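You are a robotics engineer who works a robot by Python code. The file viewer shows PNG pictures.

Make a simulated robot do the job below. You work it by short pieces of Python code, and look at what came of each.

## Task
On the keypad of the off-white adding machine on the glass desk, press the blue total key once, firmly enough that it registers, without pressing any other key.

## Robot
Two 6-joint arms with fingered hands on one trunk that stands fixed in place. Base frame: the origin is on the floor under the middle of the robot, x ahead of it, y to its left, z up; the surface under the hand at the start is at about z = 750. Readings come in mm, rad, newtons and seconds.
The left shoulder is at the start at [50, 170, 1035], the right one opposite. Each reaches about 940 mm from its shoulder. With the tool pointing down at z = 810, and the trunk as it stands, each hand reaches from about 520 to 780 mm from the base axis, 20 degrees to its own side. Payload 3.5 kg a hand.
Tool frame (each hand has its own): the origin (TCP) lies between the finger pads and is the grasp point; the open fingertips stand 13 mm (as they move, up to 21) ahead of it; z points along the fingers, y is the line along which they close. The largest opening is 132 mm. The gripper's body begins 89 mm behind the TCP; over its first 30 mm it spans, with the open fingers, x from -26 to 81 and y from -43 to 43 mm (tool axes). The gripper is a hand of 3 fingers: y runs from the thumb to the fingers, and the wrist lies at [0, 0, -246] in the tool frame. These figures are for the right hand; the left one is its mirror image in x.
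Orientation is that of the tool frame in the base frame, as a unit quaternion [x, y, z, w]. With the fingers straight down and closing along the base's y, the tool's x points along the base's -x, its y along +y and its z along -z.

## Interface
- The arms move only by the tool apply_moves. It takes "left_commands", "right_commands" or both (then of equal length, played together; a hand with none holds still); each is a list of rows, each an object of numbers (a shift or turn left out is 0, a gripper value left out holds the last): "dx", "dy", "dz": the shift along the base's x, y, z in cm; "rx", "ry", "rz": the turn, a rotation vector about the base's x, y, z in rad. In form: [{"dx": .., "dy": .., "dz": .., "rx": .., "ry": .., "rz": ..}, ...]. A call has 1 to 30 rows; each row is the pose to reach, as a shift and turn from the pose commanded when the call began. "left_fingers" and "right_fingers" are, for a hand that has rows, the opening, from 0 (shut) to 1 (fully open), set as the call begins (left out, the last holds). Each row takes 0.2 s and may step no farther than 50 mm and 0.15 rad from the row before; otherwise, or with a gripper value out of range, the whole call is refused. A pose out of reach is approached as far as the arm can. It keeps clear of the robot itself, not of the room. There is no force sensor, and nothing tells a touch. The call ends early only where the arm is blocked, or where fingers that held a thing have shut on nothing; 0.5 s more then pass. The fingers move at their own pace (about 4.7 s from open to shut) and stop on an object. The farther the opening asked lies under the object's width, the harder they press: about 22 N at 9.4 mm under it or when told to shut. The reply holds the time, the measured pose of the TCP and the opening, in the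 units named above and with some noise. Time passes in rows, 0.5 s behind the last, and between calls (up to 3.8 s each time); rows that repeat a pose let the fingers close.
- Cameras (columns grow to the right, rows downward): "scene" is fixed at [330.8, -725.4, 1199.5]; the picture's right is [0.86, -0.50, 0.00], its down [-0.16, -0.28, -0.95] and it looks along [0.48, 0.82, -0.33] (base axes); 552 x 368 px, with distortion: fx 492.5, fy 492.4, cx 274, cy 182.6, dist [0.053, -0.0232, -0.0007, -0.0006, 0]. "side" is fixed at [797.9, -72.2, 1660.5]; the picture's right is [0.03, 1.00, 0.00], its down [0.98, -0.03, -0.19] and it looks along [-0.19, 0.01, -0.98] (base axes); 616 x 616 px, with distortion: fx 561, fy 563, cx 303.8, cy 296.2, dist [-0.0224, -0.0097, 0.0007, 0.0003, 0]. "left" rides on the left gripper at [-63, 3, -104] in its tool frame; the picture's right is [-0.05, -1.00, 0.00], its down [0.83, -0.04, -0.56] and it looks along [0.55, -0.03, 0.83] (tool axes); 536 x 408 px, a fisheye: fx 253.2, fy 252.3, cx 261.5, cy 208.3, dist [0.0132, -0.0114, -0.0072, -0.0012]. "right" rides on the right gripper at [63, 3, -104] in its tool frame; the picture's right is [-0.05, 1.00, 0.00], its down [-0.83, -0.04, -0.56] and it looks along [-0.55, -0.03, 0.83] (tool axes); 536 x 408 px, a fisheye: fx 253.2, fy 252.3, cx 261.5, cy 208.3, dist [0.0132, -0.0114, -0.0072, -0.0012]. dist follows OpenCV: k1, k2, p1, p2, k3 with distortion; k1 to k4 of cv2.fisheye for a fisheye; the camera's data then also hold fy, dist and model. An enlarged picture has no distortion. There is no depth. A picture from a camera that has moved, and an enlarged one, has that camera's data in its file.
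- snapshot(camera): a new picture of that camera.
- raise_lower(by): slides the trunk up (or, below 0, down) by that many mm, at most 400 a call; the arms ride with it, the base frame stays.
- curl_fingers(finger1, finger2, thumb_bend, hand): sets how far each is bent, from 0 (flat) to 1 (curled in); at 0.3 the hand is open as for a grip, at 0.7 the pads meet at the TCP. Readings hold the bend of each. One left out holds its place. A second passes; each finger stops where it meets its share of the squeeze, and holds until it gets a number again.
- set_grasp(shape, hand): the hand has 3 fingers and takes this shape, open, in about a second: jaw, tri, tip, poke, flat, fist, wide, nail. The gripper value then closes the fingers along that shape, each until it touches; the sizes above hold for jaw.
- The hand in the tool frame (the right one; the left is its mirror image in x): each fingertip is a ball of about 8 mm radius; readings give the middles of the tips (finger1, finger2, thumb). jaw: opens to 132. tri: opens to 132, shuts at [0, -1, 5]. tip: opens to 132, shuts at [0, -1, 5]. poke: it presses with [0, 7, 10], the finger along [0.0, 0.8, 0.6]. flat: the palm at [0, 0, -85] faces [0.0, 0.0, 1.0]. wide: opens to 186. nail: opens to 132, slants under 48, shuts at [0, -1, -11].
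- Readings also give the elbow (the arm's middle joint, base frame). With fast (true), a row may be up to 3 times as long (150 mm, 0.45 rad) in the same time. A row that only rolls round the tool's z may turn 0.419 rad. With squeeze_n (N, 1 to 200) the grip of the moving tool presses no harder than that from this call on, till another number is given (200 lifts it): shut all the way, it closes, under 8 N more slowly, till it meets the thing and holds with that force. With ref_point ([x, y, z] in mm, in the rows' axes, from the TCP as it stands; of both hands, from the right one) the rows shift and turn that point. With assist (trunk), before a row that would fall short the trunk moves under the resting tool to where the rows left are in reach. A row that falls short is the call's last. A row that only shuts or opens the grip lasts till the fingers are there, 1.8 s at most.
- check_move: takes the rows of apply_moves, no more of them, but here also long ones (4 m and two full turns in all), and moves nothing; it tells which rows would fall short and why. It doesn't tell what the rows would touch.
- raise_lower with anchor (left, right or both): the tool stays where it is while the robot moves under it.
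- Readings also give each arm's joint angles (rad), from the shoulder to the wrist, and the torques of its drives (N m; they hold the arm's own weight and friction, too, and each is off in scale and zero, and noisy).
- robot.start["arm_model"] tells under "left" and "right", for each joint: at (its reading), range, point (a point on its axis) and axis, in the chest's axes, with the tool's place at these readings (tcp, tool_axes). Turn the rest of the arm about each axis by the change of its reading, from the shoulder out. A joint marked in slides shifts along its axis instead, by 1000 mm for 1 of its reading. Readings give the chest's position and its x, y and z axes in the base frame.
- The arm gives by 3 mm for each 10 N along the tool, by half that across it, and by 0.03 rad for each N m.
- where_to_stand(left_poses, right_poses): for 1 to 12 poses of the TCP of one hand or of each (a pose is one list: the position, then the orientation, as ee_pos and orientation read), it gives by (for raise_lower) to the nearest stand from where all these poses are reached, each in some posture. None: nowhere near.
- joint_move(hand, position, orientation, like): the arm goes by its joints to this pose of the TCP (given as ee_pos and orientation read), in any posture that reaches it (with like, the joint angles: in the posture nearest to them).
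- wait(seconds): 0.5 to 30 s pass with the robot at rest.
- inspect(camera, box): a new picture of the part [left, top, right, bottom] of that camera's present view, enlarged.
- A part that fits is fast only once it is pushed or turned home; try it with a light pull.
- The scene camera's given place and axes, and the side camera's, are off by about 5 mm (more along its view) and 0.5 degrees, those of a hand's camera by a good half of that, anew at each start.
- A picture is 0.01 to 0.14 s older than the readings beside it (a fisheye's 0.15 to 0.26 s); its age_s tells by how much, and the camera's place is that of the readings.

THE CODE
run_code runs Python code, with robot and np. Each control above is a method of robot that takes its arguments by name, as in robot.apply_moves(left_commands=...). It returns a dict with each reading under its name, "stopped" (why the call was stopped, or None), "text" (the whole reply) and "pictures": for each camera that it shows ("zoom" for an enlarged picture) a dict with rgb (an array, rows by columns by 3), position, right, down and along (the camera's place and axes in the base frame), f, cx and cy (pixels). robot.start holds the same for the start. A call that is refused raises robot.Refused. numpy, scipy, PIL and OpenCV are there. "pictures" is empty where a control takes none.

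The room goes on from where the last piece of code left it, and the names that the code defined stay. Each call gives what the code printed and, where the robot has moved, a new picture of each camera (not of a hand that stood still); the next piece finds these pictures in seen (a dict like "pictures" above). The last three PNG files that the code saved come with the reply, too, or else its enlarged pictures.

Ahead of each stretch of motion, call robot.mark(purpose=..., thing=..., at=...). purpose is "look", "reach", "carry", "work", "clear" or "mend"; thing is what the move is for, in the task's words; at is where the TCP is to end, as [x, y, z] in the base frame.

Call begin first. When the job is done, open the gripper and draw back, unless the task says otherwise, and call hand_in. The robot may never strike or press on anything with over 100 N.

Request:
begin()

```text
The code runs in /workdir/runs/start0.
time_s: 0.0
left_ee_pos: [636.8, 208.7, 951.3]
left_orientation: [0.0, 1.0, 0.001, 0.0]
left_opening: 131.9
left_shape: jaw
left_bend: [0.3, 0.3, 0.3]
left_fingertips: [[-12.1, 74.9, 4.9], [12.0, 73.8, 4.8], [-0.3, -75.0, 4.4]]
left_joint angles: [0.066, 1.836, 0.0, 0.188, 0.0, -1.836, 1.504]
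left_joint torques: [-0.55, 11.96, -0.41, 6.63, 0.01, 0.07, 0.03]
left_elbow: [538.0, 203.9, 1168.0]
right_ee_pos: [569.1, -341.1, 1043.5]
right_orientation: [0.0, 1.0, 0.0, 0.0]
right_opening: 132.0
right_shape: jaw
right_bend: [0.3, 0.3, 0.3]
right_fingertips: [[12.3, 74.3, 5.2], [-12.0, 74.0, 4.3], [-0.3, -74.7, 3.9]]
right_joint angles: [0.319, 2.0, 0.0, 0.182, 0.0, -2.0, -1.89]
right_joint torques: [0.02, 12.04, -0.43, 9.66, -0.01, 0.03, -0.15]
right_elbow: [483.3, -313.8, 1240.4]
trunk travel left (down, up): [-520.0, 190.0]
chest position: [1.0, 0.7, 1039.3]
chest axes: [[1.0, 0.0004, -0.0002], [-0.0004, 1.0, 0.0002], [0.0002, -0.0002, 1.0]]
at 0 s; pictures: scene, right, left, side
```

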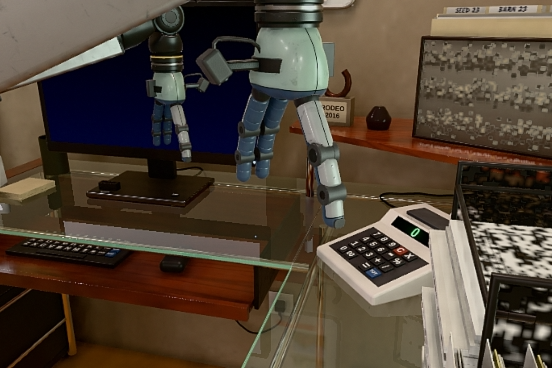

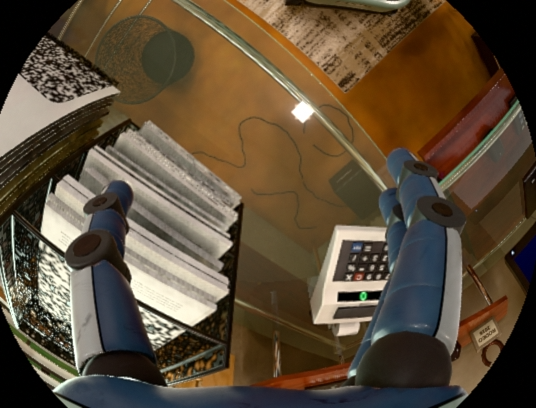

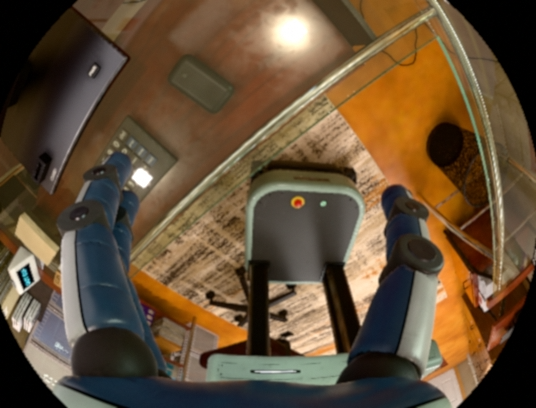

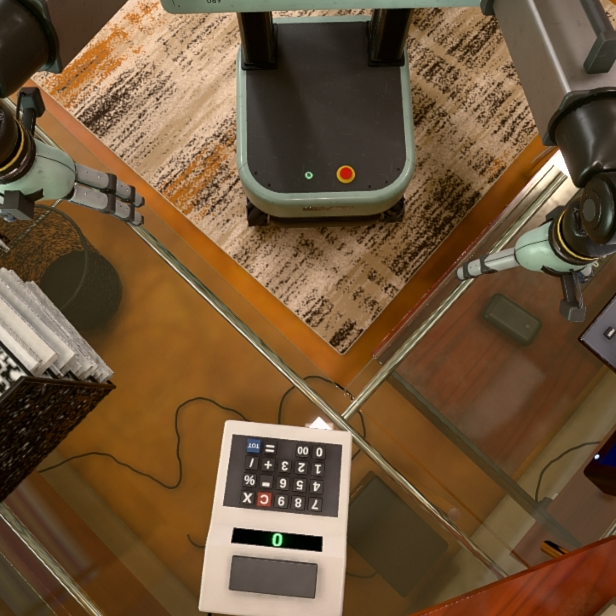

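```python
import numpy as np
from PIL import Image
print(robot.start.keys())
print(robot.start['arm_model'])
a=robot.inspect(camera='side',box=[205,400,365,560])
b=robot.inspect(camera='scene',box=[310,190,460,320])
c=robot.inspect(camera='right',box=[300,215,410,325])
for n,r in zip('abc',(a,b,c)):
    z=r['pictures']['zoom']
    print({k:v for k,v in z.items() if k!='rgb'}, z['rgb'].shape)
    Image.fromarray(z['rgb']).save(n+'.png')
for k,p in robot.start['pictures'].items():
    print(k,{kk:v for kk,v in p.items() if kk!='rgb'})
```

```text
dict_keys(['stopped', 'text', 'time_s', 'left_ee_pos', 'left_orientation', 'left_opening', 'left_shape', 'left_bend', 'left_fingertips', 'left_joint angles', 'left_joint torques', 'left_elbow', 'right_ee_pos', 'right_orientation', 'right_opening', 'right_shape', 'right_bend', 'right_fingertips', 'right_joint angles', 'right_joint torques', 'right_elbow', 'trunk travel left (down, up)', 'chest position', 'chest axes', 'pictures', 'arm_model'])
{'left': {'at': [0.06667, 1.83539, 0.00017, 0.1885, 0.0, -1.83521, 1.50447], 'range': [[-1.8675, 1.8675], [0.66323, 2.40855], [0.0, 0.0], [0.0, 0.27925], [-2.86234, 2.86234], [-2.00713, 2.00713], [-3.00197, 3.00197]], 'point': [[49.8, 170.1, -134.3], [49.8, 170.2, -4.3], [338.7, 189.5, 74.2], [539.5, 202.9, 128.8], [539.5, 202.9, 128.8], [635.8, 209.4, 154.9], [635.8, 209.3, 89.9]], 'axis': [[-0.0002, 0.0002, 1.0], [0.0667, -0.9978, 0.0002], [0.0, 0.0, 0.0], [0.963, 0.0644, 0.2617], [-0.963, -0.0644, -0.2617], [0.0667, -0.9978, 0.0001], [-0.0003, 0.0001, 1.0]], 'slides': [False, False, False, True, False, False, False], 'tcp': [635.9, 209.3, -91.4], 'tool_axes': [[-1.0, -0.0004, -0.0003], [-0.0004, 1.0, -0.0001], [0.0003, -0.0001, -1.0]]}, 'right': {'at': [0.31992, 2.00032, 0.0, 0.18134, 0.0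, -2.00032, -1.89106], 'range': [[-1.8675, 1.8675], [0.66323, 2.40855], [0.0, 0.0], [0.0, 0.27925], [-2.86234, 2.86234], [-2.00713, 2.00713], [-3.00197, 3.00197]], 'point': [[49.8, -169.9, -134.3], [49.8, -169.8, -4.3], [308.6, -255.6, 120.8], [482.4, -313.1, 204.7], [482.4, -313.1, 204.7], [568.7, -341.7, 246.3], [568.7, -341.7, 181.3]], 'axis': [[0.0002, -0.0002, -1.0], [-0.3145, -0.9493, 0.0001], [0.0, 0.0, 0.0], [0.8629, -0.2858, 0.4167], [0.8629, -0.2858, 0.4167], [-0.3145, -0.9493, 0.0001], [0.0003, -0.0002, -1.0]], 'slides': [False, False, False, True, False, False, False], 'tcp': [568.7, -341.8, 0.0], 'tool_axes': [[-1.0, -0.0003, -0.0003], [-0.0003, 1.0, -0.0002], [0.0003, -0.0002, -1.0]]}}
{'position': array([ 797.9,  -72.2, 1660.5]), 'right': array([0.0283, 0.9996, 0.    ]), 'down': array([ 0.9823, -0.0278, -0.1851]), 'along': array([-0.1851,  0.0052, -0.9827]), 'f': 2147.7, 'cx': 380.6, 'cy': -395.9, 'age_s': 0.085} (616, 616, 3)
{'position': array([ 330.8, -725.4, 1199.5]), 'right': array([ 0.8637, -0.5041,  0.    ]), 'down': array([-0.1642, -0.2814, -0.9454]), 'along': array([ 0.4766,  0.8165, -0.3258]), 'f': 1415.5, 'cx': -41.3, 'cy': -21.4, 'age_s': 0.113} (372, 552, 3)
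{'position': array([ 507.4, -338.5, 1147.5]), 'right': array([5.130e-02, 9.987e-01, 1.000e-04]), 'down': array([ 0.8309, -0.0427,  0.5548]), 'along': array([ 0.5541, -0.0284, -0.832 ]), 'f': 938.7, 'cx': -143.8, 'cy': -12.7, 'age_s': 0.174} (536, 536, 3)
scene {'position': array([ 330.8, -725.4, 1199.5]), 'right': array([ 0.8637, -0.5041,  0.    ]), 'down': array([-0.1642, -0.2814, -0.9454]), 'along': array([ 0.4766,  0.8165, -0.3258]), 'f': 492.5, 'cx': 274.0, 'cy': 182.6, 'fy': 492.4, 'dist': array([ 0.053 , -0.0232, -0.0007, -0.0006,  0.    ]), 'model': 'radial', 'age_s': 0.113}
right {'position': array([ 507.4, -338.5, 1147.5]), 'right': array([5.130e-02, 9.987e-01, 1.000e-04]), 'down': array([ 0.8309, -0.0427,  0.5548]), 'along': array([ 0.5541, -0.0284, -0.832 ]), 'f': 253.2, 'cx': 261.5, 'cy': 208.3, 'fy': 252.3, 'dist': array([ 0.0132, -0.0114, -0.0072, -0.0012]), 'model': 'fisheye', 'age_s': 0.174}
left {'position': array([ 699.7,  212.8, 1056.5]), 'right': array([ 5.220e-02, -9.986e-01, -5.000e-04]), 'down': array([-0.8295, -0.0436,  0.5568]), 'along': array([-0.5562, -0.0286, -0.8306]), 'f': 253.2, 'cx': 261.5, 'cy': 208.3, 'fy': 252.3, 'dist': array([ 0.0132, -0.0114, -0.0072, -0.0012]), 'model': 'fisheye', 'age_s': 0.233}
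side {'position': array([ 797.9,  -72.2, 1660.5]), 'right': array([0.0283, 0.9996, 0.    ]), 'down': array([ 0.9823, -0.0278, -0.1851]), 'along': array([-0.1851,  0.0052, -0.9827]), 'f': 561.0, 'cx': 303.8, 'cy': 296.2, 'fy': 563.0, 'dist': array([-0.0224, -0.0097,  0.0007,  0.0003,  0.    ]), 'model': 'radial', 'age_s': 0.085}
at 0 s; pictures: a.png, b.png, c.png
```

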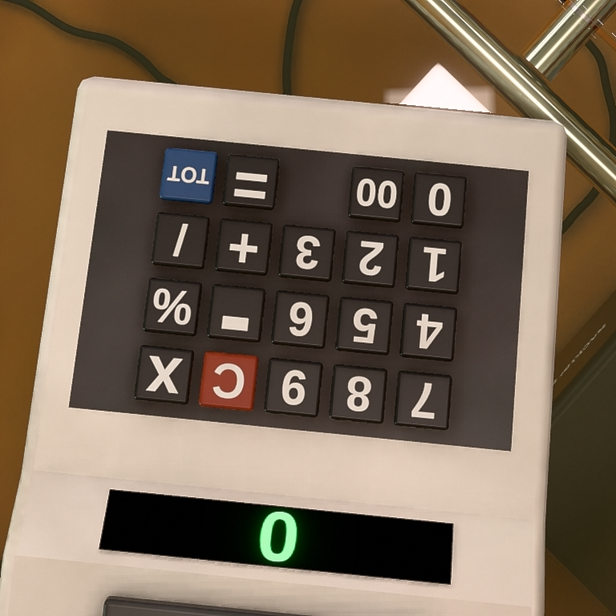

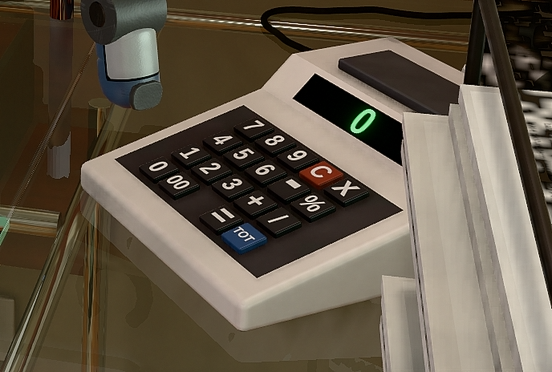

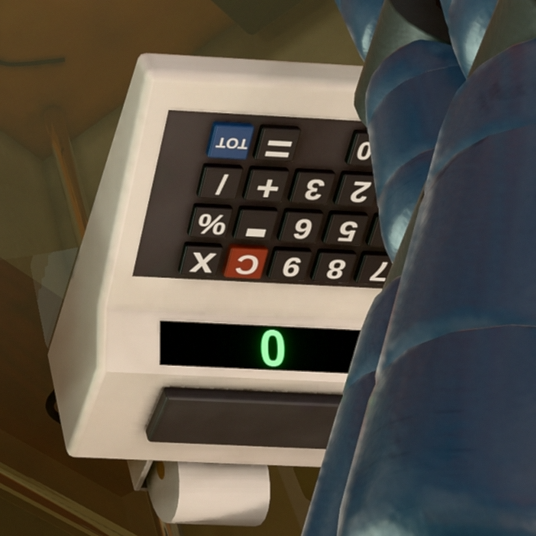

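```python
def ray(z,u,v):
    d=z['along']+z['right']*(u-z['cx'])/z['f']+z['down']*(v-z['cy'])/z.get('fy',z['f'])
    return np.array(z['position'],float), d/np.linalg.norm(d)
def tri(rs):
    A=np.zeros((3,3));B=np.zeros(3)
    for p,d in rs:
        M=np.eye(3)-np.outer(d,d);A+=M;B+=M@p
    x=np.linalg.solve(A,B)
    return x,[np.linalg.norm(np.cross(x-p,d)) for p,d in rs]
def proj(z,x):
    d=np.array(x)-z['position']
    return np.array([z['cx']+z['f']*(d@z['right'])/(d@z['along']), z['cy']+z['f']*(d@z['down'])/(d@z['along'])])
za,zb,zc=[r['pictures']['zoom'] for r in (a,b,c)]
pts={'TOT':[(188,176),(244,236),(231,143)],'=':[(251,184),(222,216),(278,148)],'00':[(376,195),(178,183),None],'0':[(439,200),(158,167),None],
'X':[(163,376),(346,188),(203,263)],'C':[(228,381),(321,173),(245,265)],'7':[(423,401),(253,127),None],'%':[(172,307),(312,204),(211,224)],
'/':[(180,240),(278,219),(221,185)],'+':[(243,248),(255,201),(268,188)],
'c1':[(107,131),(257,278),(169,110)],'c2':[(69,407),(397,208),(133,275)],'c3':[(528,171),(115,159),None],'disp':[(278,537),(362,121),(272,348)]}
np.set_printoptions(precision=1,suppress=True)
for k,v in pts.items():
    rs=[ray(z,*p) for z,p in zip((za,zb,zc),v) if p]
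    x,e=tri(rs)
    print(k,x,np.array(e), tri(rs[:2])[0], tri([rs[0],rs[2]])[0] if len(rs)>2 else '')
```

```text
TOT [ 864.2 -153.8  772.9] [3.7 1.6 3.3] [ 863.4 -152.8  770.9] [ 863.  -153.6  776. ]
= [ 868.1 -128.6  773.8] [3.8 1.8 3.3] [ 867.2 -127.6  771.7] [ 866.8 -128.4  777.1]
00 [872.8 -77.5 770.9] [2.1 2.1] [872.8 -77.5 770.9] 
0 [875.6 -52.4 771. ] [2.3 2.3] [875.6 -52.4 771. ] 
X [ 937.4 -163.1  790.9] [4.  2.  3.9] [ 936.8 -161.9  788.2] [ 935.9 -162.8  794.7]
C [ 940.5 -138.5  790.1] [4.5 2.3 4.6] [ 939.7 -136.9  786.9] [ 938.8 -138.3  794.4]
7 [949.3 -61.6 786.7] [2.4 2.4] [949.3 -61.6 786.7] 
% [ 912.8 -160.1  784.7] [4.1 1.7 4. ] [ 912.1 -158.7  782.2] [ 911.6 -159.9  788.1]
/ [ 888.2 -157.   779.5] [4.  1.7 3.8] [ 887.4 -155.7  777.3] [ 887.  -156.8  782.8]
+ [ 891.9 -131.7  779.5] [3.7 2.  3.4] [ 891.1 -130.8  777.2] [ 890.5 -131.6  783.2]
c1 [ 845.8 -187.1  766. ] [3.6 1.2 3. ] [ 845.1 -186.   764.5] [ 844.9 -186.8  768.2]
c2 [ 946.5 -199.4  790.6] [3.2 2.  4.7] [ 946.  -197.3  788.2] [ 946.6 -199.7  792.5]
c3 [866.4 -16.1 763.9] [2.8 2.8] [866.4 -16.1 763.9] 
disp [ 993.7 -119.3  806.7] [4.3 2.5 4.7] [ 993.3 -117.7  803.2] [ 991.9 -119.3  811. ]
at 0 s; pictures: none, as the robot has not moved
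```

```python
robot.mark(purpose='reach',thing='blue total key of the adding machine',at=[850,-154,830])
r=robot.set_grasp(shape='poke',hand='right')
print(r['text'])
a2=robot.inspect(camera='scene',box=[180,0,400,250])
b2=robot.inspect(camera='side',box=[0,100,180,280])
Image.fromarray(a2['pictures']['zoom']['rgb']).save('a.png')
Image.fromarray(b2['pictures']['zoom']['rgb']).save('b.png')
```

```text
time_s: 1.6
left_ee_pos: [637.1, 208.3, 951.2]
left_orientation: [0.0, 1.0, 0.001, 0.0]
left_opening: 131.9
left_shape: jaw
left_bend: [0.3, 0.3, 0.3]
left_fingertips: [[-12.1, 74.9, 4.9], [12.0, 73.8, 4.8], [-0.3, -75.0, 4.4]]
left_joint angles: [0.066, 1.834, 0.0, 0.188, 0.0, -1.836, 1.504]
left_joint torques: [-0.8, 12.06, 0.1, 5.82, 0.03, 0.08, 0.02]
left_elbow: [538.0, 203.9, 1168.0]
right_ee_pos: [569.2, -341.5, 1043.4]
right_orientation: [0.0, 1.0, 0.0, 0.0]
right_opening: 0.0
right_shape: poke
right_bend: [0.72, 0.72, 1.0]
right_fingertips: [[11.4, 16.7, -18.3], [-12.4, 16.5, -17.1], [0.0, 26.0, -15.2]]
right_joint angles: [0.319, 2.0, 0.0, 0.182, 0.0, -2.0, -1.892]
right_joint torques: [-0.28, 12.41, -0.38, 9.5, 0.03, -0.05, -0.06]
right_elbow: [486.4, -312.8, 1244.5]
trunk travel left (down, up): [-520.0, 190.0]
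chest position: [1.1, 0.7, 1039.3]
chest axes: [[1.0, 0.0, -0.0002], [0.0, 1.0, 0.0002], [0.0002, -0.0002, 1.0]]
at 2 s; pictures: scene, right, side, a.png, b.png
```

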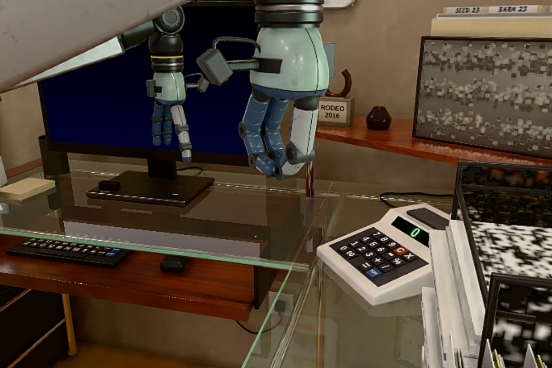

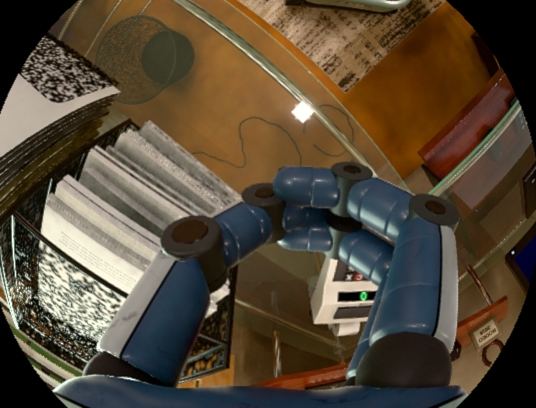

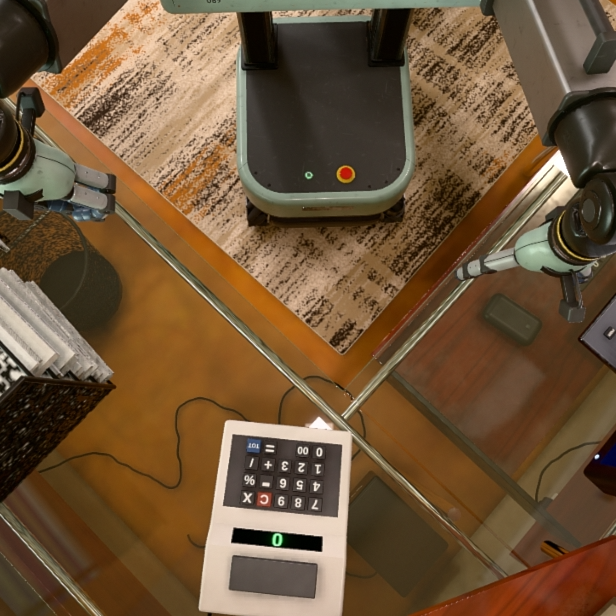

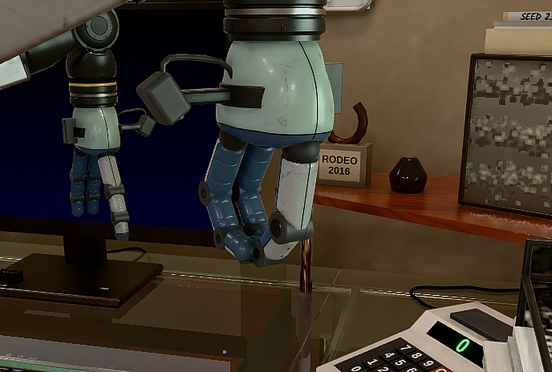

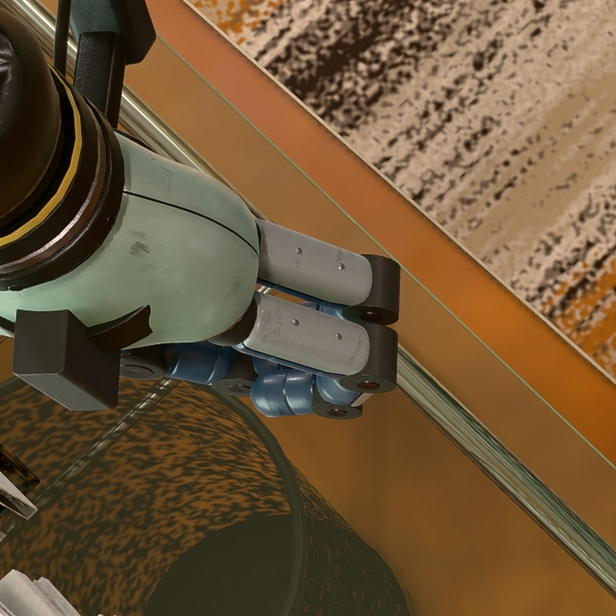

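```python
r=robot.snapshot(camera='right')
print(r['text'])
a2=robot.inspect(camera='scene',box=[215,90,335,190])
b2=robot.inspect(camera='right',box=[150,120,470,330])
c2=robot.inspect(camera='side',box=[30,150,130,240])
for n,q in zip('abc',(a2,b2,c2)):
    Image.fromarray(q['pictures']['zoom']['rgb']).save(n+'.png')
```

```text
taken
at 2 s; pictures: a.png, b.png, c.png
```

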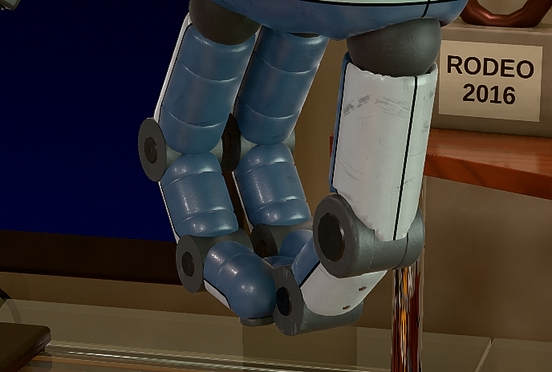

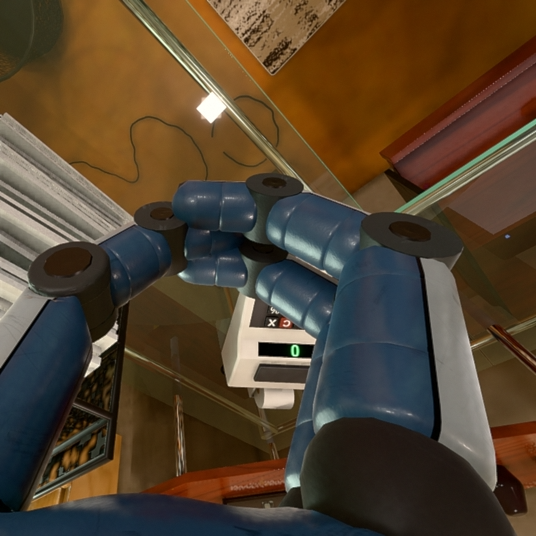

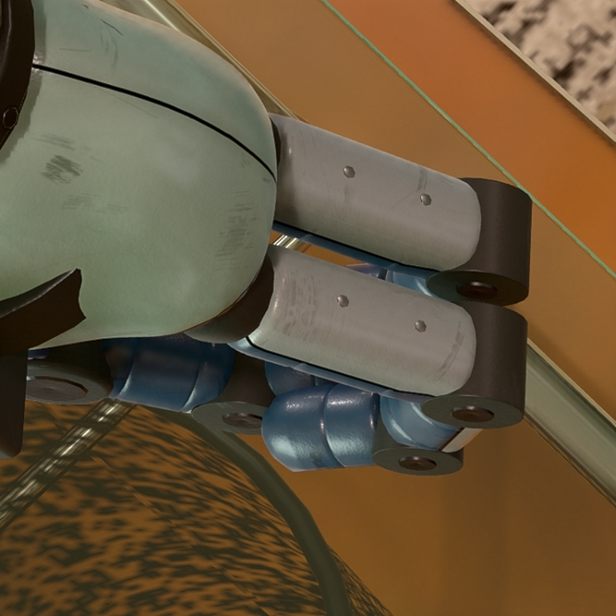

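```python
from scipy.spatial.transform import Rotation as Rot
zs,zr,zd=[q['pictures']['zoom'] for q in (a2,b2,c2)]
P0=np.array([569.2,-341.5,1043.4]);R0=Rot.from_quat([0,1,0,0]).as_matrix()
for k,v in {'thumb dist':[(283,298),(157,212),(241,420)],'thumb mid':[(332,236),(66,262),(52,386)],'f1 dist':[(188,264),(275,182),(416,463)],'f1 mid':[(150,149),(409,232),(472,414)],'f1 tip':[(248,293),(198,205),(300,432)]}.items():
    rs=[ray(z,*p) for z,p in zip((zs,zr,zd),v)]
    x,e=tri(rs);print(k,R0.T@(x-P0),np.array(e))
for ang in (25,30,35,40):
    q=robot.check_move(right_commands=[dict(dx=(868-569)/10,dy=(-196+341.5)/10,dz=(795-1043)/10,ry=-np.radians(ang))])
    print(ang,q['text'])
print(q.keys())
```

```text
thumb dist [ 0.5  4.4 -6.1] [8.9 6.7 9.5]
thumb mid [  0.4 -21.6 -30.6] [ 9.3  7.6 10.7]
f1 dist [ 2.1 43.9 -2.6] [14.5 10.4 20.4]
f1 mid [  0.5  68.3 -33.1] [13.4  9.7 21.6]
f1 tip [ 0.7 18.  -3.8] [10.7  5.8 11.9]
25 right hand would fall short: row 1 (row 1: joint 3 at its end (1 is at the shoulder); short by 36.0 mm and 0.035 rad; no clear posture reaches the last pose from here; it does with the tool turned by [0.0, -0.524, 0.0] rad about the base axes; with assist the robot looks for a place from which the rows are in reach)
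right fingertips at the last pose, as now bent (base frame): [[849.0, -179.0, 806.0], [871.0, -179.0, 816.0], [862.0, -170.0, 808.0]]
30 every row is in reach
right fingertips at the last pose, as now bent (base frame): [[849.0, -179.0, 804.0], [869.0, -179.0, 816.0], [860.0, -170.0, 807.0]]
35 every row is in reach
right fingertips at the last pose, as now bent (base frame): [[848.0, -179.0, 802.0], [867.0, -179.0, 816.0], [859.0, -170.0, 807.0]]
40 every row is in reach
right fingertips at the last pose, as now bent (base frame): [[847.0, -179.0, 801.0], [866.0, -179.0, 816.0], [858.0, -170.0, 806.0]]
dict_keys(['stopped', 'text', 'every row is in reach', 'right fingertips at the last pose, as now bent (base frame)', 'pictures'])
at 2 s; pictures: scene, side
```

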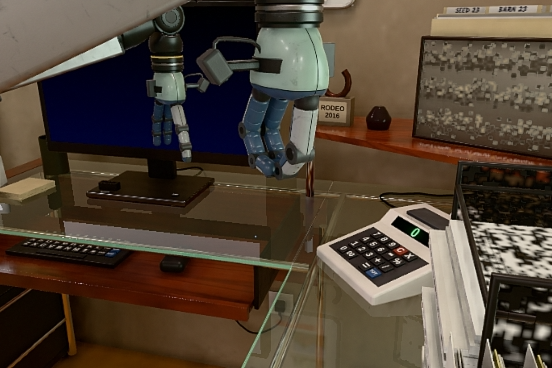

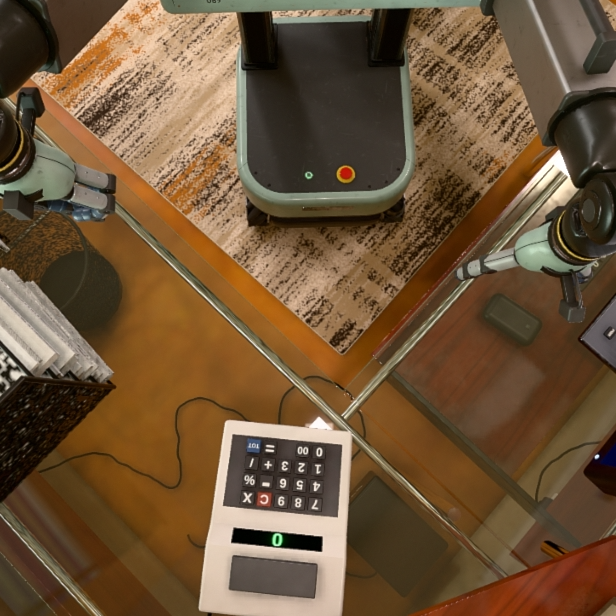

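```python
for k,v in {'thumb dist':[(283,298),(157,212)],'thumb mid':[(332,236),(66,262)],'f1 dist':[(188,264),(275,182)],'f1 mid':[(150,149),(409,232)],'f1 tip':[(248,293),(198,205)]}.items():
    rs=[ray(z,*p) for z,p in zip((zs,zr),v)]
    x,e=tri(rs);print(k,R0.T@(x-P0),np.array(e))
a3=robot.inspect(camera='side',box=[0,230,300,530])
b3=robot.inspect(camera='scene',box=[360,140,552,368])
c3=robot.inspect(camera='right',box=[60,100,320,380])
for n,q in zip('abc',(a3,b3,c3)):
    Image.fromarray(q['pictures']['zoom']['rgb']).save(n+'.png')
```

```text
thumb dist [ 11.   -0.3 -15.1] [0.3 0.3]
thumb mid [ 11.  -24.7 -38.2] [1.3 1.3]
f1 dist [ 19.4  36.8 -15.6] [0.4 0.4]
f1 mid [ 17.7  60.8 -42.3] [0.1 0.1]
f1 tip [ 12.6  13.7 -13.2] [1. 1.]
at 2 s; pictures: a.png, b.png, c.png
```

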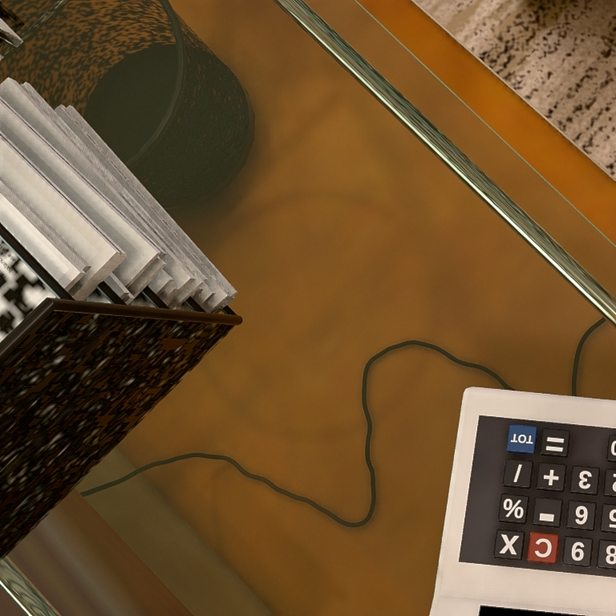

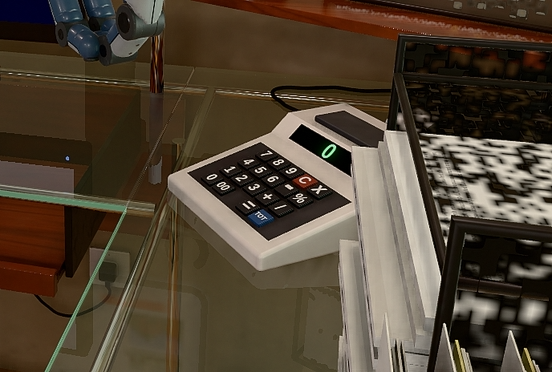

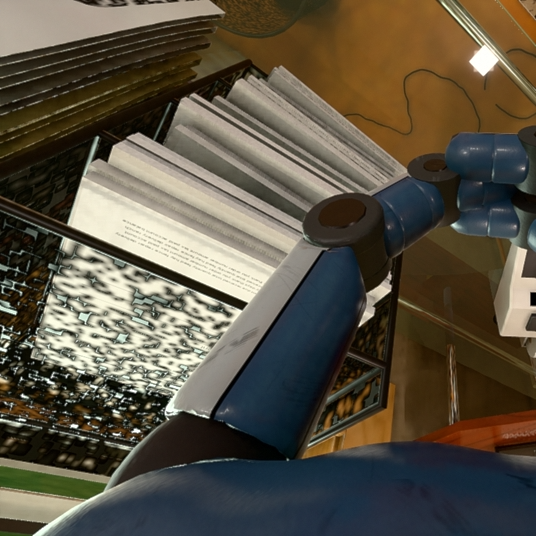

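```python
robot.mark(purpose='reach',thing='blue total key of the adding machine',at=[860,-196,830])
r=robot.curl_fingers(finger1=0.5,hand='right')
print('\n'.join(l for l in r['text'].split('\n') if not l.startswith('left')))
a2=robot.inspect(camera='scene',box=[205,85,345,215])
b2=robot.inspect(camera='right',box=[200,80,470,300])
for n,q in zip('ab',(a2,b2)):
    Image.fromarray(q['pictures']['zoom']['rgb']).save(n+'.png')
print(robot.check_move(right_commands=[dict(dx=0)])['text'])
```

```text
time_s: 4.0
right_ee_pos: [569.0, -342.6, 1044.1]
right_orientation: [0.0, 1.0, 0.0, 0.0]
right_opening: 0.0
right_shape: fingers
right_bend: [0.71, 0.73, 1.0]
right_fingertips: [[12.0, 15.0, -11.4], [-11.9, 16.7, -18.3], [-0.5, 24.0, -15.0]]
right_joint angles: [0.319, 2.0, 0.0, 0.182, 0.0, -2.0, -1.892]
right_joint torques: [-0.35, 12.58, -0.35, 9.0, -0.06, 0.04, -0.07]
right_elbow: [481.5, -312.8, 1244.5]
trunk travel left (down, up): [-520.0, 190.0]
chest position: [1.1, 0.7, 1039.3]
chest axes: [[1.0, 0.0, -0.0002], [0.0, 1.0, 0.0002], [0.0002, -0.0002, 1.0]]
every row is in reach
right fingertips at the last pose, as now bent (base frame): [[557.0, -326.0, 1053.0], [581.0, -326.0, 1061.0], [569.0, -318.0, 1057.0]]
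at 4 s; pictures: scene, side, a.png, b.png
```

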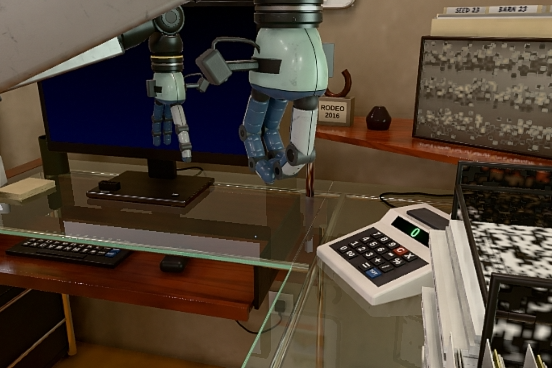

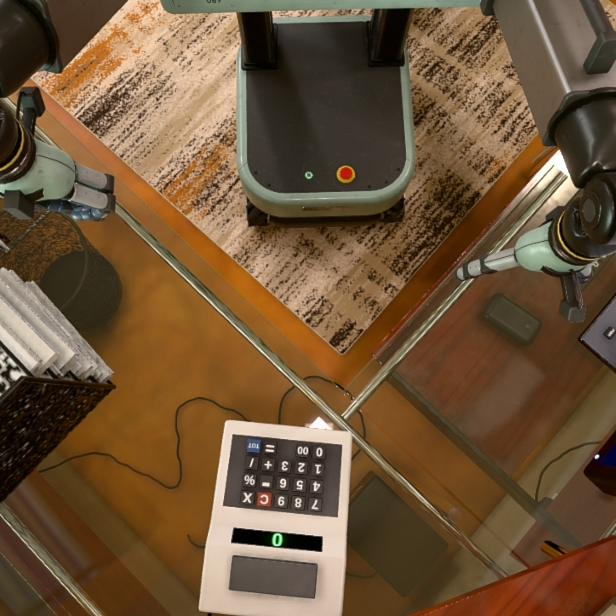

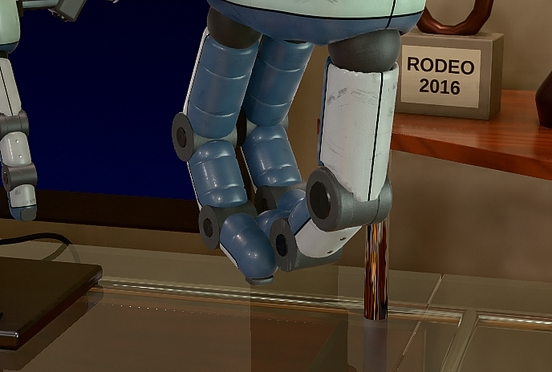

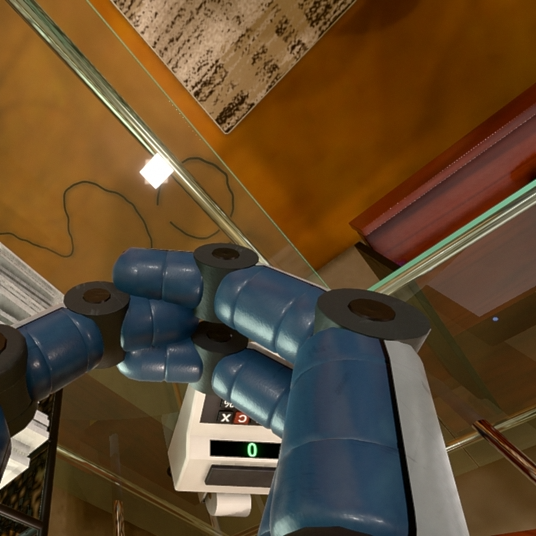

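```python
for i in range(3):
    print(robot.check_move(right_commands=[dict(dx=0)])['text'])
b2=robot.inspect(camera='right',box=[200,80,470,300])
Image.fromarray(b2['pictures']['zoom']['rgb']).save('b.png')
```

```text
every row is in reach
right fingertips at the last pose, as now bent (base frame): [[557.0, -326.0, 1053.0], [581.0, -326.0, 1061.0], [569.0, -318.0, 1057.0]]
every row is in reach
right fingertips at the last pose, as now bent (base frame): [[557.0, -326.0, 1053.0], [581.0, -326.0, 1061.0], [569.0, -318.0, 1057.0]]
every row is in reach
right fingertips at the last pose, as now bent (base frame): [[557.0, -326.0, 1053.0], [581.0, -326.0, 1061.0], [569.0, -318.0, 1057.0]]
at 4 s; pictures: scene, side, b.png
```

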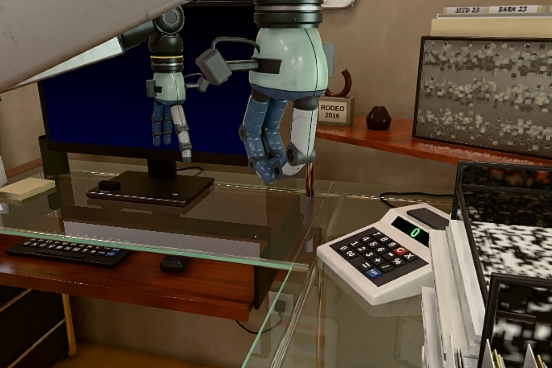

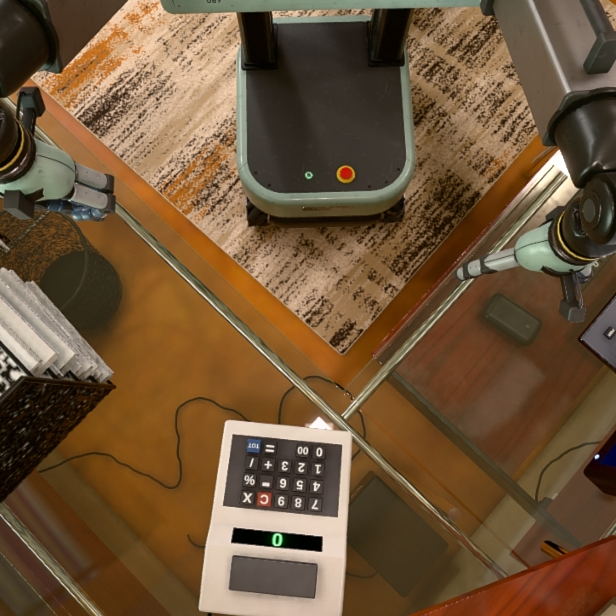

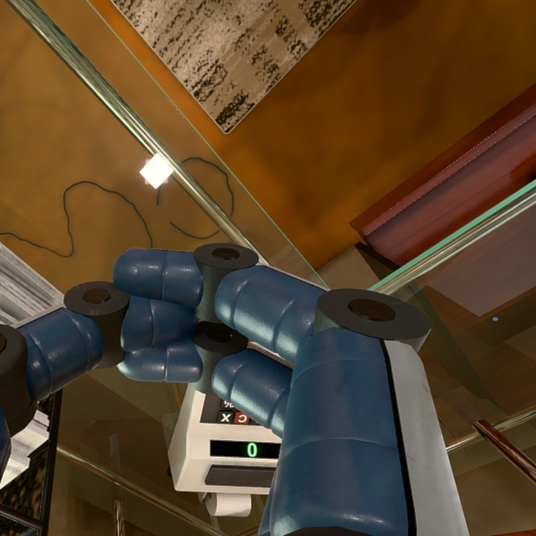

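```python
def short(r): print('\n'.join(l for l in r['text'].split('\n') if not l.startswith(('left','chest axes','trunk'))))
p,d=ray(a3['pictures']['zoom'],240,321);print('tray corner',p+d*(750-p[2])/d[2])
K=np.array([864,-154,773.]);n=np.array([-0.228,-0.025,0.973]);n/=np.linalg.norm(n)
ang=np.radians(33)
Rg=Rot.from_rotvec([0,-ang,0]).as_matrix()@R0
tip=np.array([12,42,13.])
H=K+n*(8+55)-Rg@tip
print(H)
cur=np.array([569.1,-341.6,1043.6])
N=14;rows=[]
for i in range(1,N+1):
    t=i/N;s=t*t*(3-2*t); sy=1-(1-s)**1.3; sz=s**1.15
    D=(H-cur)/10
    rows.append(dict(dx=D[0]*s,dy=D[1]*sy,dz=D[2]*sz,ry=-ang*(1-(1-s)**1.3)))
q=robot.check_move(right_commands=rows);print(q['text'])
if 'every row is in reach' in q['text']:
    robot.mark(purpose='reach',thing='blue total key of the adding machine',at=[float(v) for v in H])
    r=robot.apply_moves(right_commands=rows);short(r)
    cmdP=H.copy()
```

```text
tray corner [ 766.2 -374.8  750. ]
[ 852.6 -197.6  851.8]
every row is in reach
right fingertips at the last pose, as now bent (base frame): [[836.0, -182.0, 853.0], [852.0, -182.0, 873.0], [844.0, -174.0, 863.0]]
time_s: 7.5
right_ee_pos: [852.7, -198.7, 849.5]
right_orientation: [0.001, 0.96, -0.001, 0.281]
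right_opening: 0.0
right_shape: fingers
right_bend: [0.7, 0.73, 1.0]
right_fingertips: [[11.8, 16.8, -9.8], [-11.9, 16.7, -18.3], [-0.5, 24.0, -15.0]]
right_joint angles: [0.042, 1.599, 0.0, 0.25, 0.024, -1.026, -1.616]
right_joint torques: [0.14, 15.14, -1.0, 0.71, 0.11, 0.74, -0.1]
right_elbow: [620.5, -195.4, 1049.5]
right joints allow a turn about the tool's z of: [4.538, -1.396]
chest position: [1.2, 0.9, 1039.3]
at 7 s; pictures: scene, right, side
```

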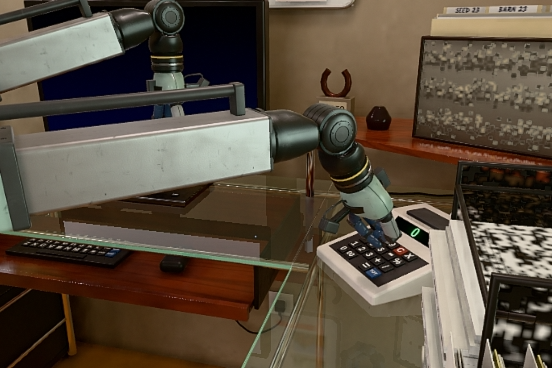

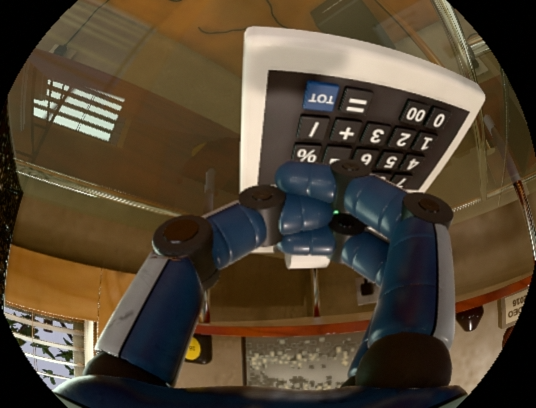

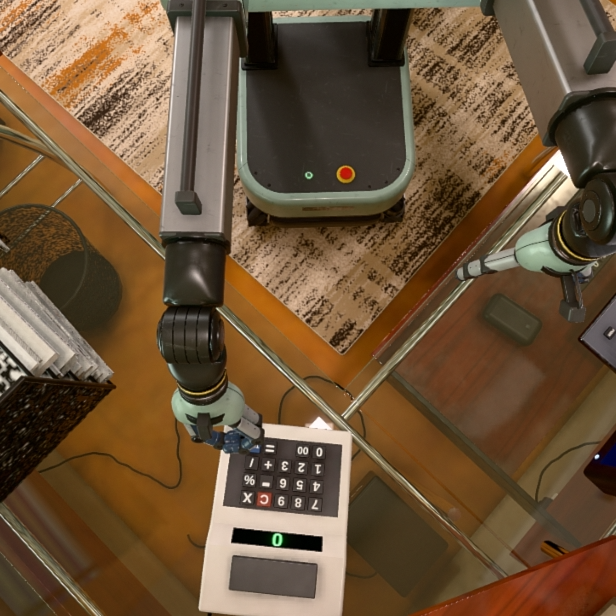

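```python
h1=robot.inspect(camera='right',box=[250,55,450,215])
Image.fromarray(h1['pictures']['zoom']['rgb']).save('a.png')
robot.mark(purpose='mend',thing='pressing finger for the blue total key',at=[float(v) for v in H])
r=robot.curl_fingers(finger1=0.5,thumb_bend=0.3,hand='right');short(r)
```

```text
time_s: 8.5
right_ee_pos: [852.8, -198.8, 849.3]
right_orientation: [0.0, 0.96, 0.0, 0.281]
right_opening: 0.7
right_shape: fingers
right_bend: [0.71, 0.74, 1.0]
right_fingertips: [[11.9, 14.7, -9.3], [-11.7, 14.9, -19.9], [-0.7, 22.8, -15.9]]
right_joint angles: [0.042, 1.597, 0.0, 0.251, 0.024, -1.026, -1.616]
right_joint torques: [-0.05, 15.91, -0.36, 0.4, 0.05, 0.61, -0.14]
right_elbow: [621.4, -195.8, 1050.2]
chest position: [1.2, 0.9, 1039.3]
at 9 s; pictures: scene, side, a.png
```

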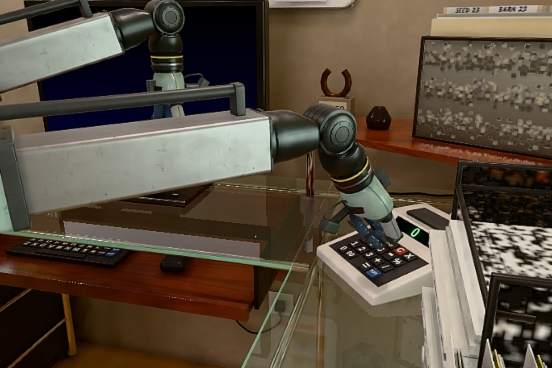

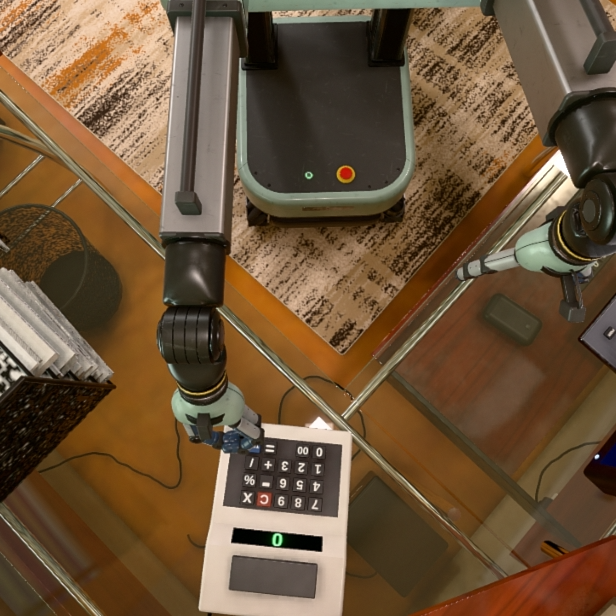

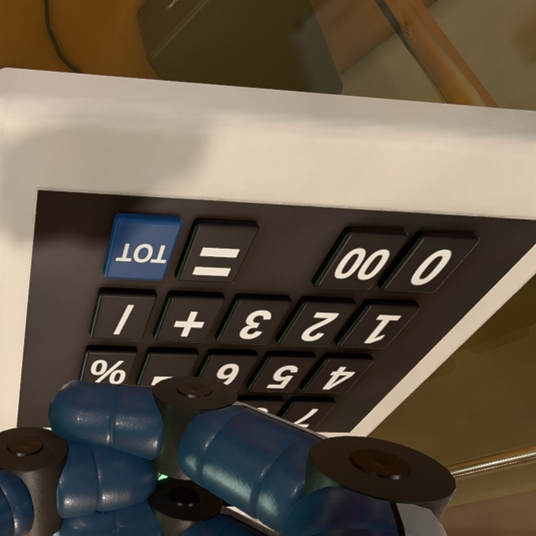

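```python
robot.mark(purpose='mend',thing='pressing finger for the blue total key',at=[float(v) for v in H])
r=robot.set_grasp(shape='jaw',hand='right');short(r)
s=robot.snapshot(camera='right')
Image.fromarray(s['pictures']['right']['rgb']).save('a.png')
```

```text
time_s: 9.4
right_ee_pos: [852.8, -198.8, 849.3]
right_orientation: [0.001, 0.96, -0.001, 0.281]
right_opening: 132.0
right_shape: jaw
right_bend: [0.31, 0.3, 0.29]
right_fingertips: [[12.3, 73.1, 6.0], [-11.4, 73.8, 5.9], [-0.4, -71.3, 6.2]]
right_joint angles: [0.042, 1.597, 0.0, 0.251, 0.024, -1.026, -1.616]
right_joint torques: [-0.08, 15.83, -0.31, 0.68, 0.09, 0.57, -0.12]
right_elbow: [621.4, -195.8, 1050.2]
chest position: [1.2, 0.9, 1039.3]
at 9 s; pictures: scene, right, side, a.png
```

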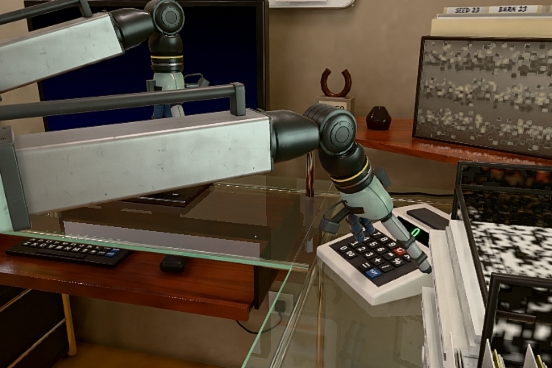

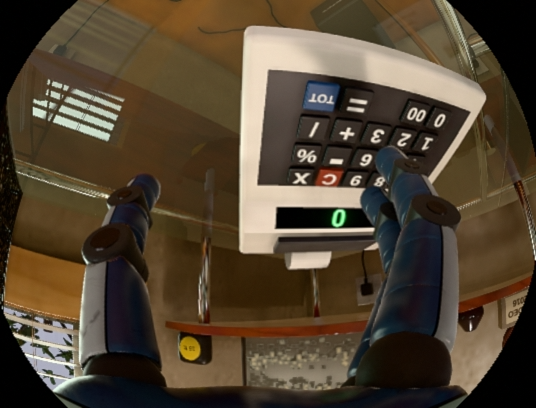

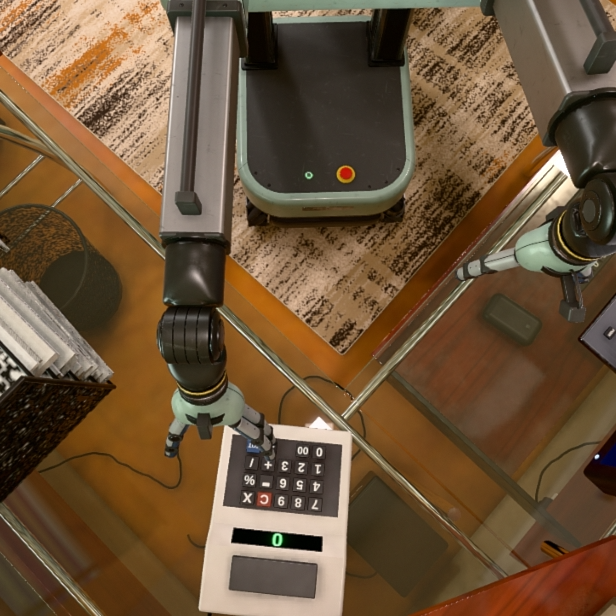

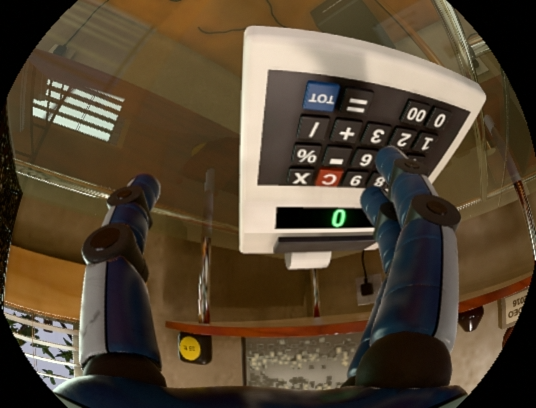

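```python
h1=robot.inspect(camera='right',box=[250,55,410,215])
Image.fromarray(h1['pictures']['zoom']['rgb']).save('a.png')
robot.mark(purpose='reach',thing='blue total key of the adding machine',at=[float(v) for v in H])
r=robot.curl_fingers(finger1=0.5,finger2=1.0,hand='right');short(r)
s=robot.snapshot(camera='right')
Image.fromarray(s['pictures']['right']['rgb']).save('b.png')
s2=robot.inspect(camera='scene',box=[320,185,440,305])
Image.fromarray(s2['pictures']['zoom']['rgb']).save('c.png')
print(robot.check_move(right_commands=[dict(dx=0)])['text'])
```

```text
time_s: 10.9
right_ee_pos: [852.8, -198.8, 849.3]
right_orientation: [0.0, 0.96, 0.0, 0.281]
right_opening: 106.9
right_shape: fingers
right_bend: [0.47, 0.65, 0.33]
right_fingertips: [[12.1, 46.1, 7.7], [-12.3, 13.4, 7.3], [-0.3, -74.4, 4.4]]
right_joint angles: [0.042, 1.597, 0.0, 0.251, 0.024, -1.026, -1.616]
right_joint torques: [0.21, 15.53, -0.36, 0.81, 0.03, 0.64, -0.1]
right_elbow: [621.4, -195.8, 1050.2]
chest position: [1.2, 0.9, 1039.3]
every row is in reach
right fingertips at the last pose, as now bent (base frame): [[846.0, -152.0, 838.0], [867.0, -184.0, 850.0], [855.0, -273.0, 847.0]]
at 11 s; pictures: scene, right, side, a.png, b.png, c.png
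```

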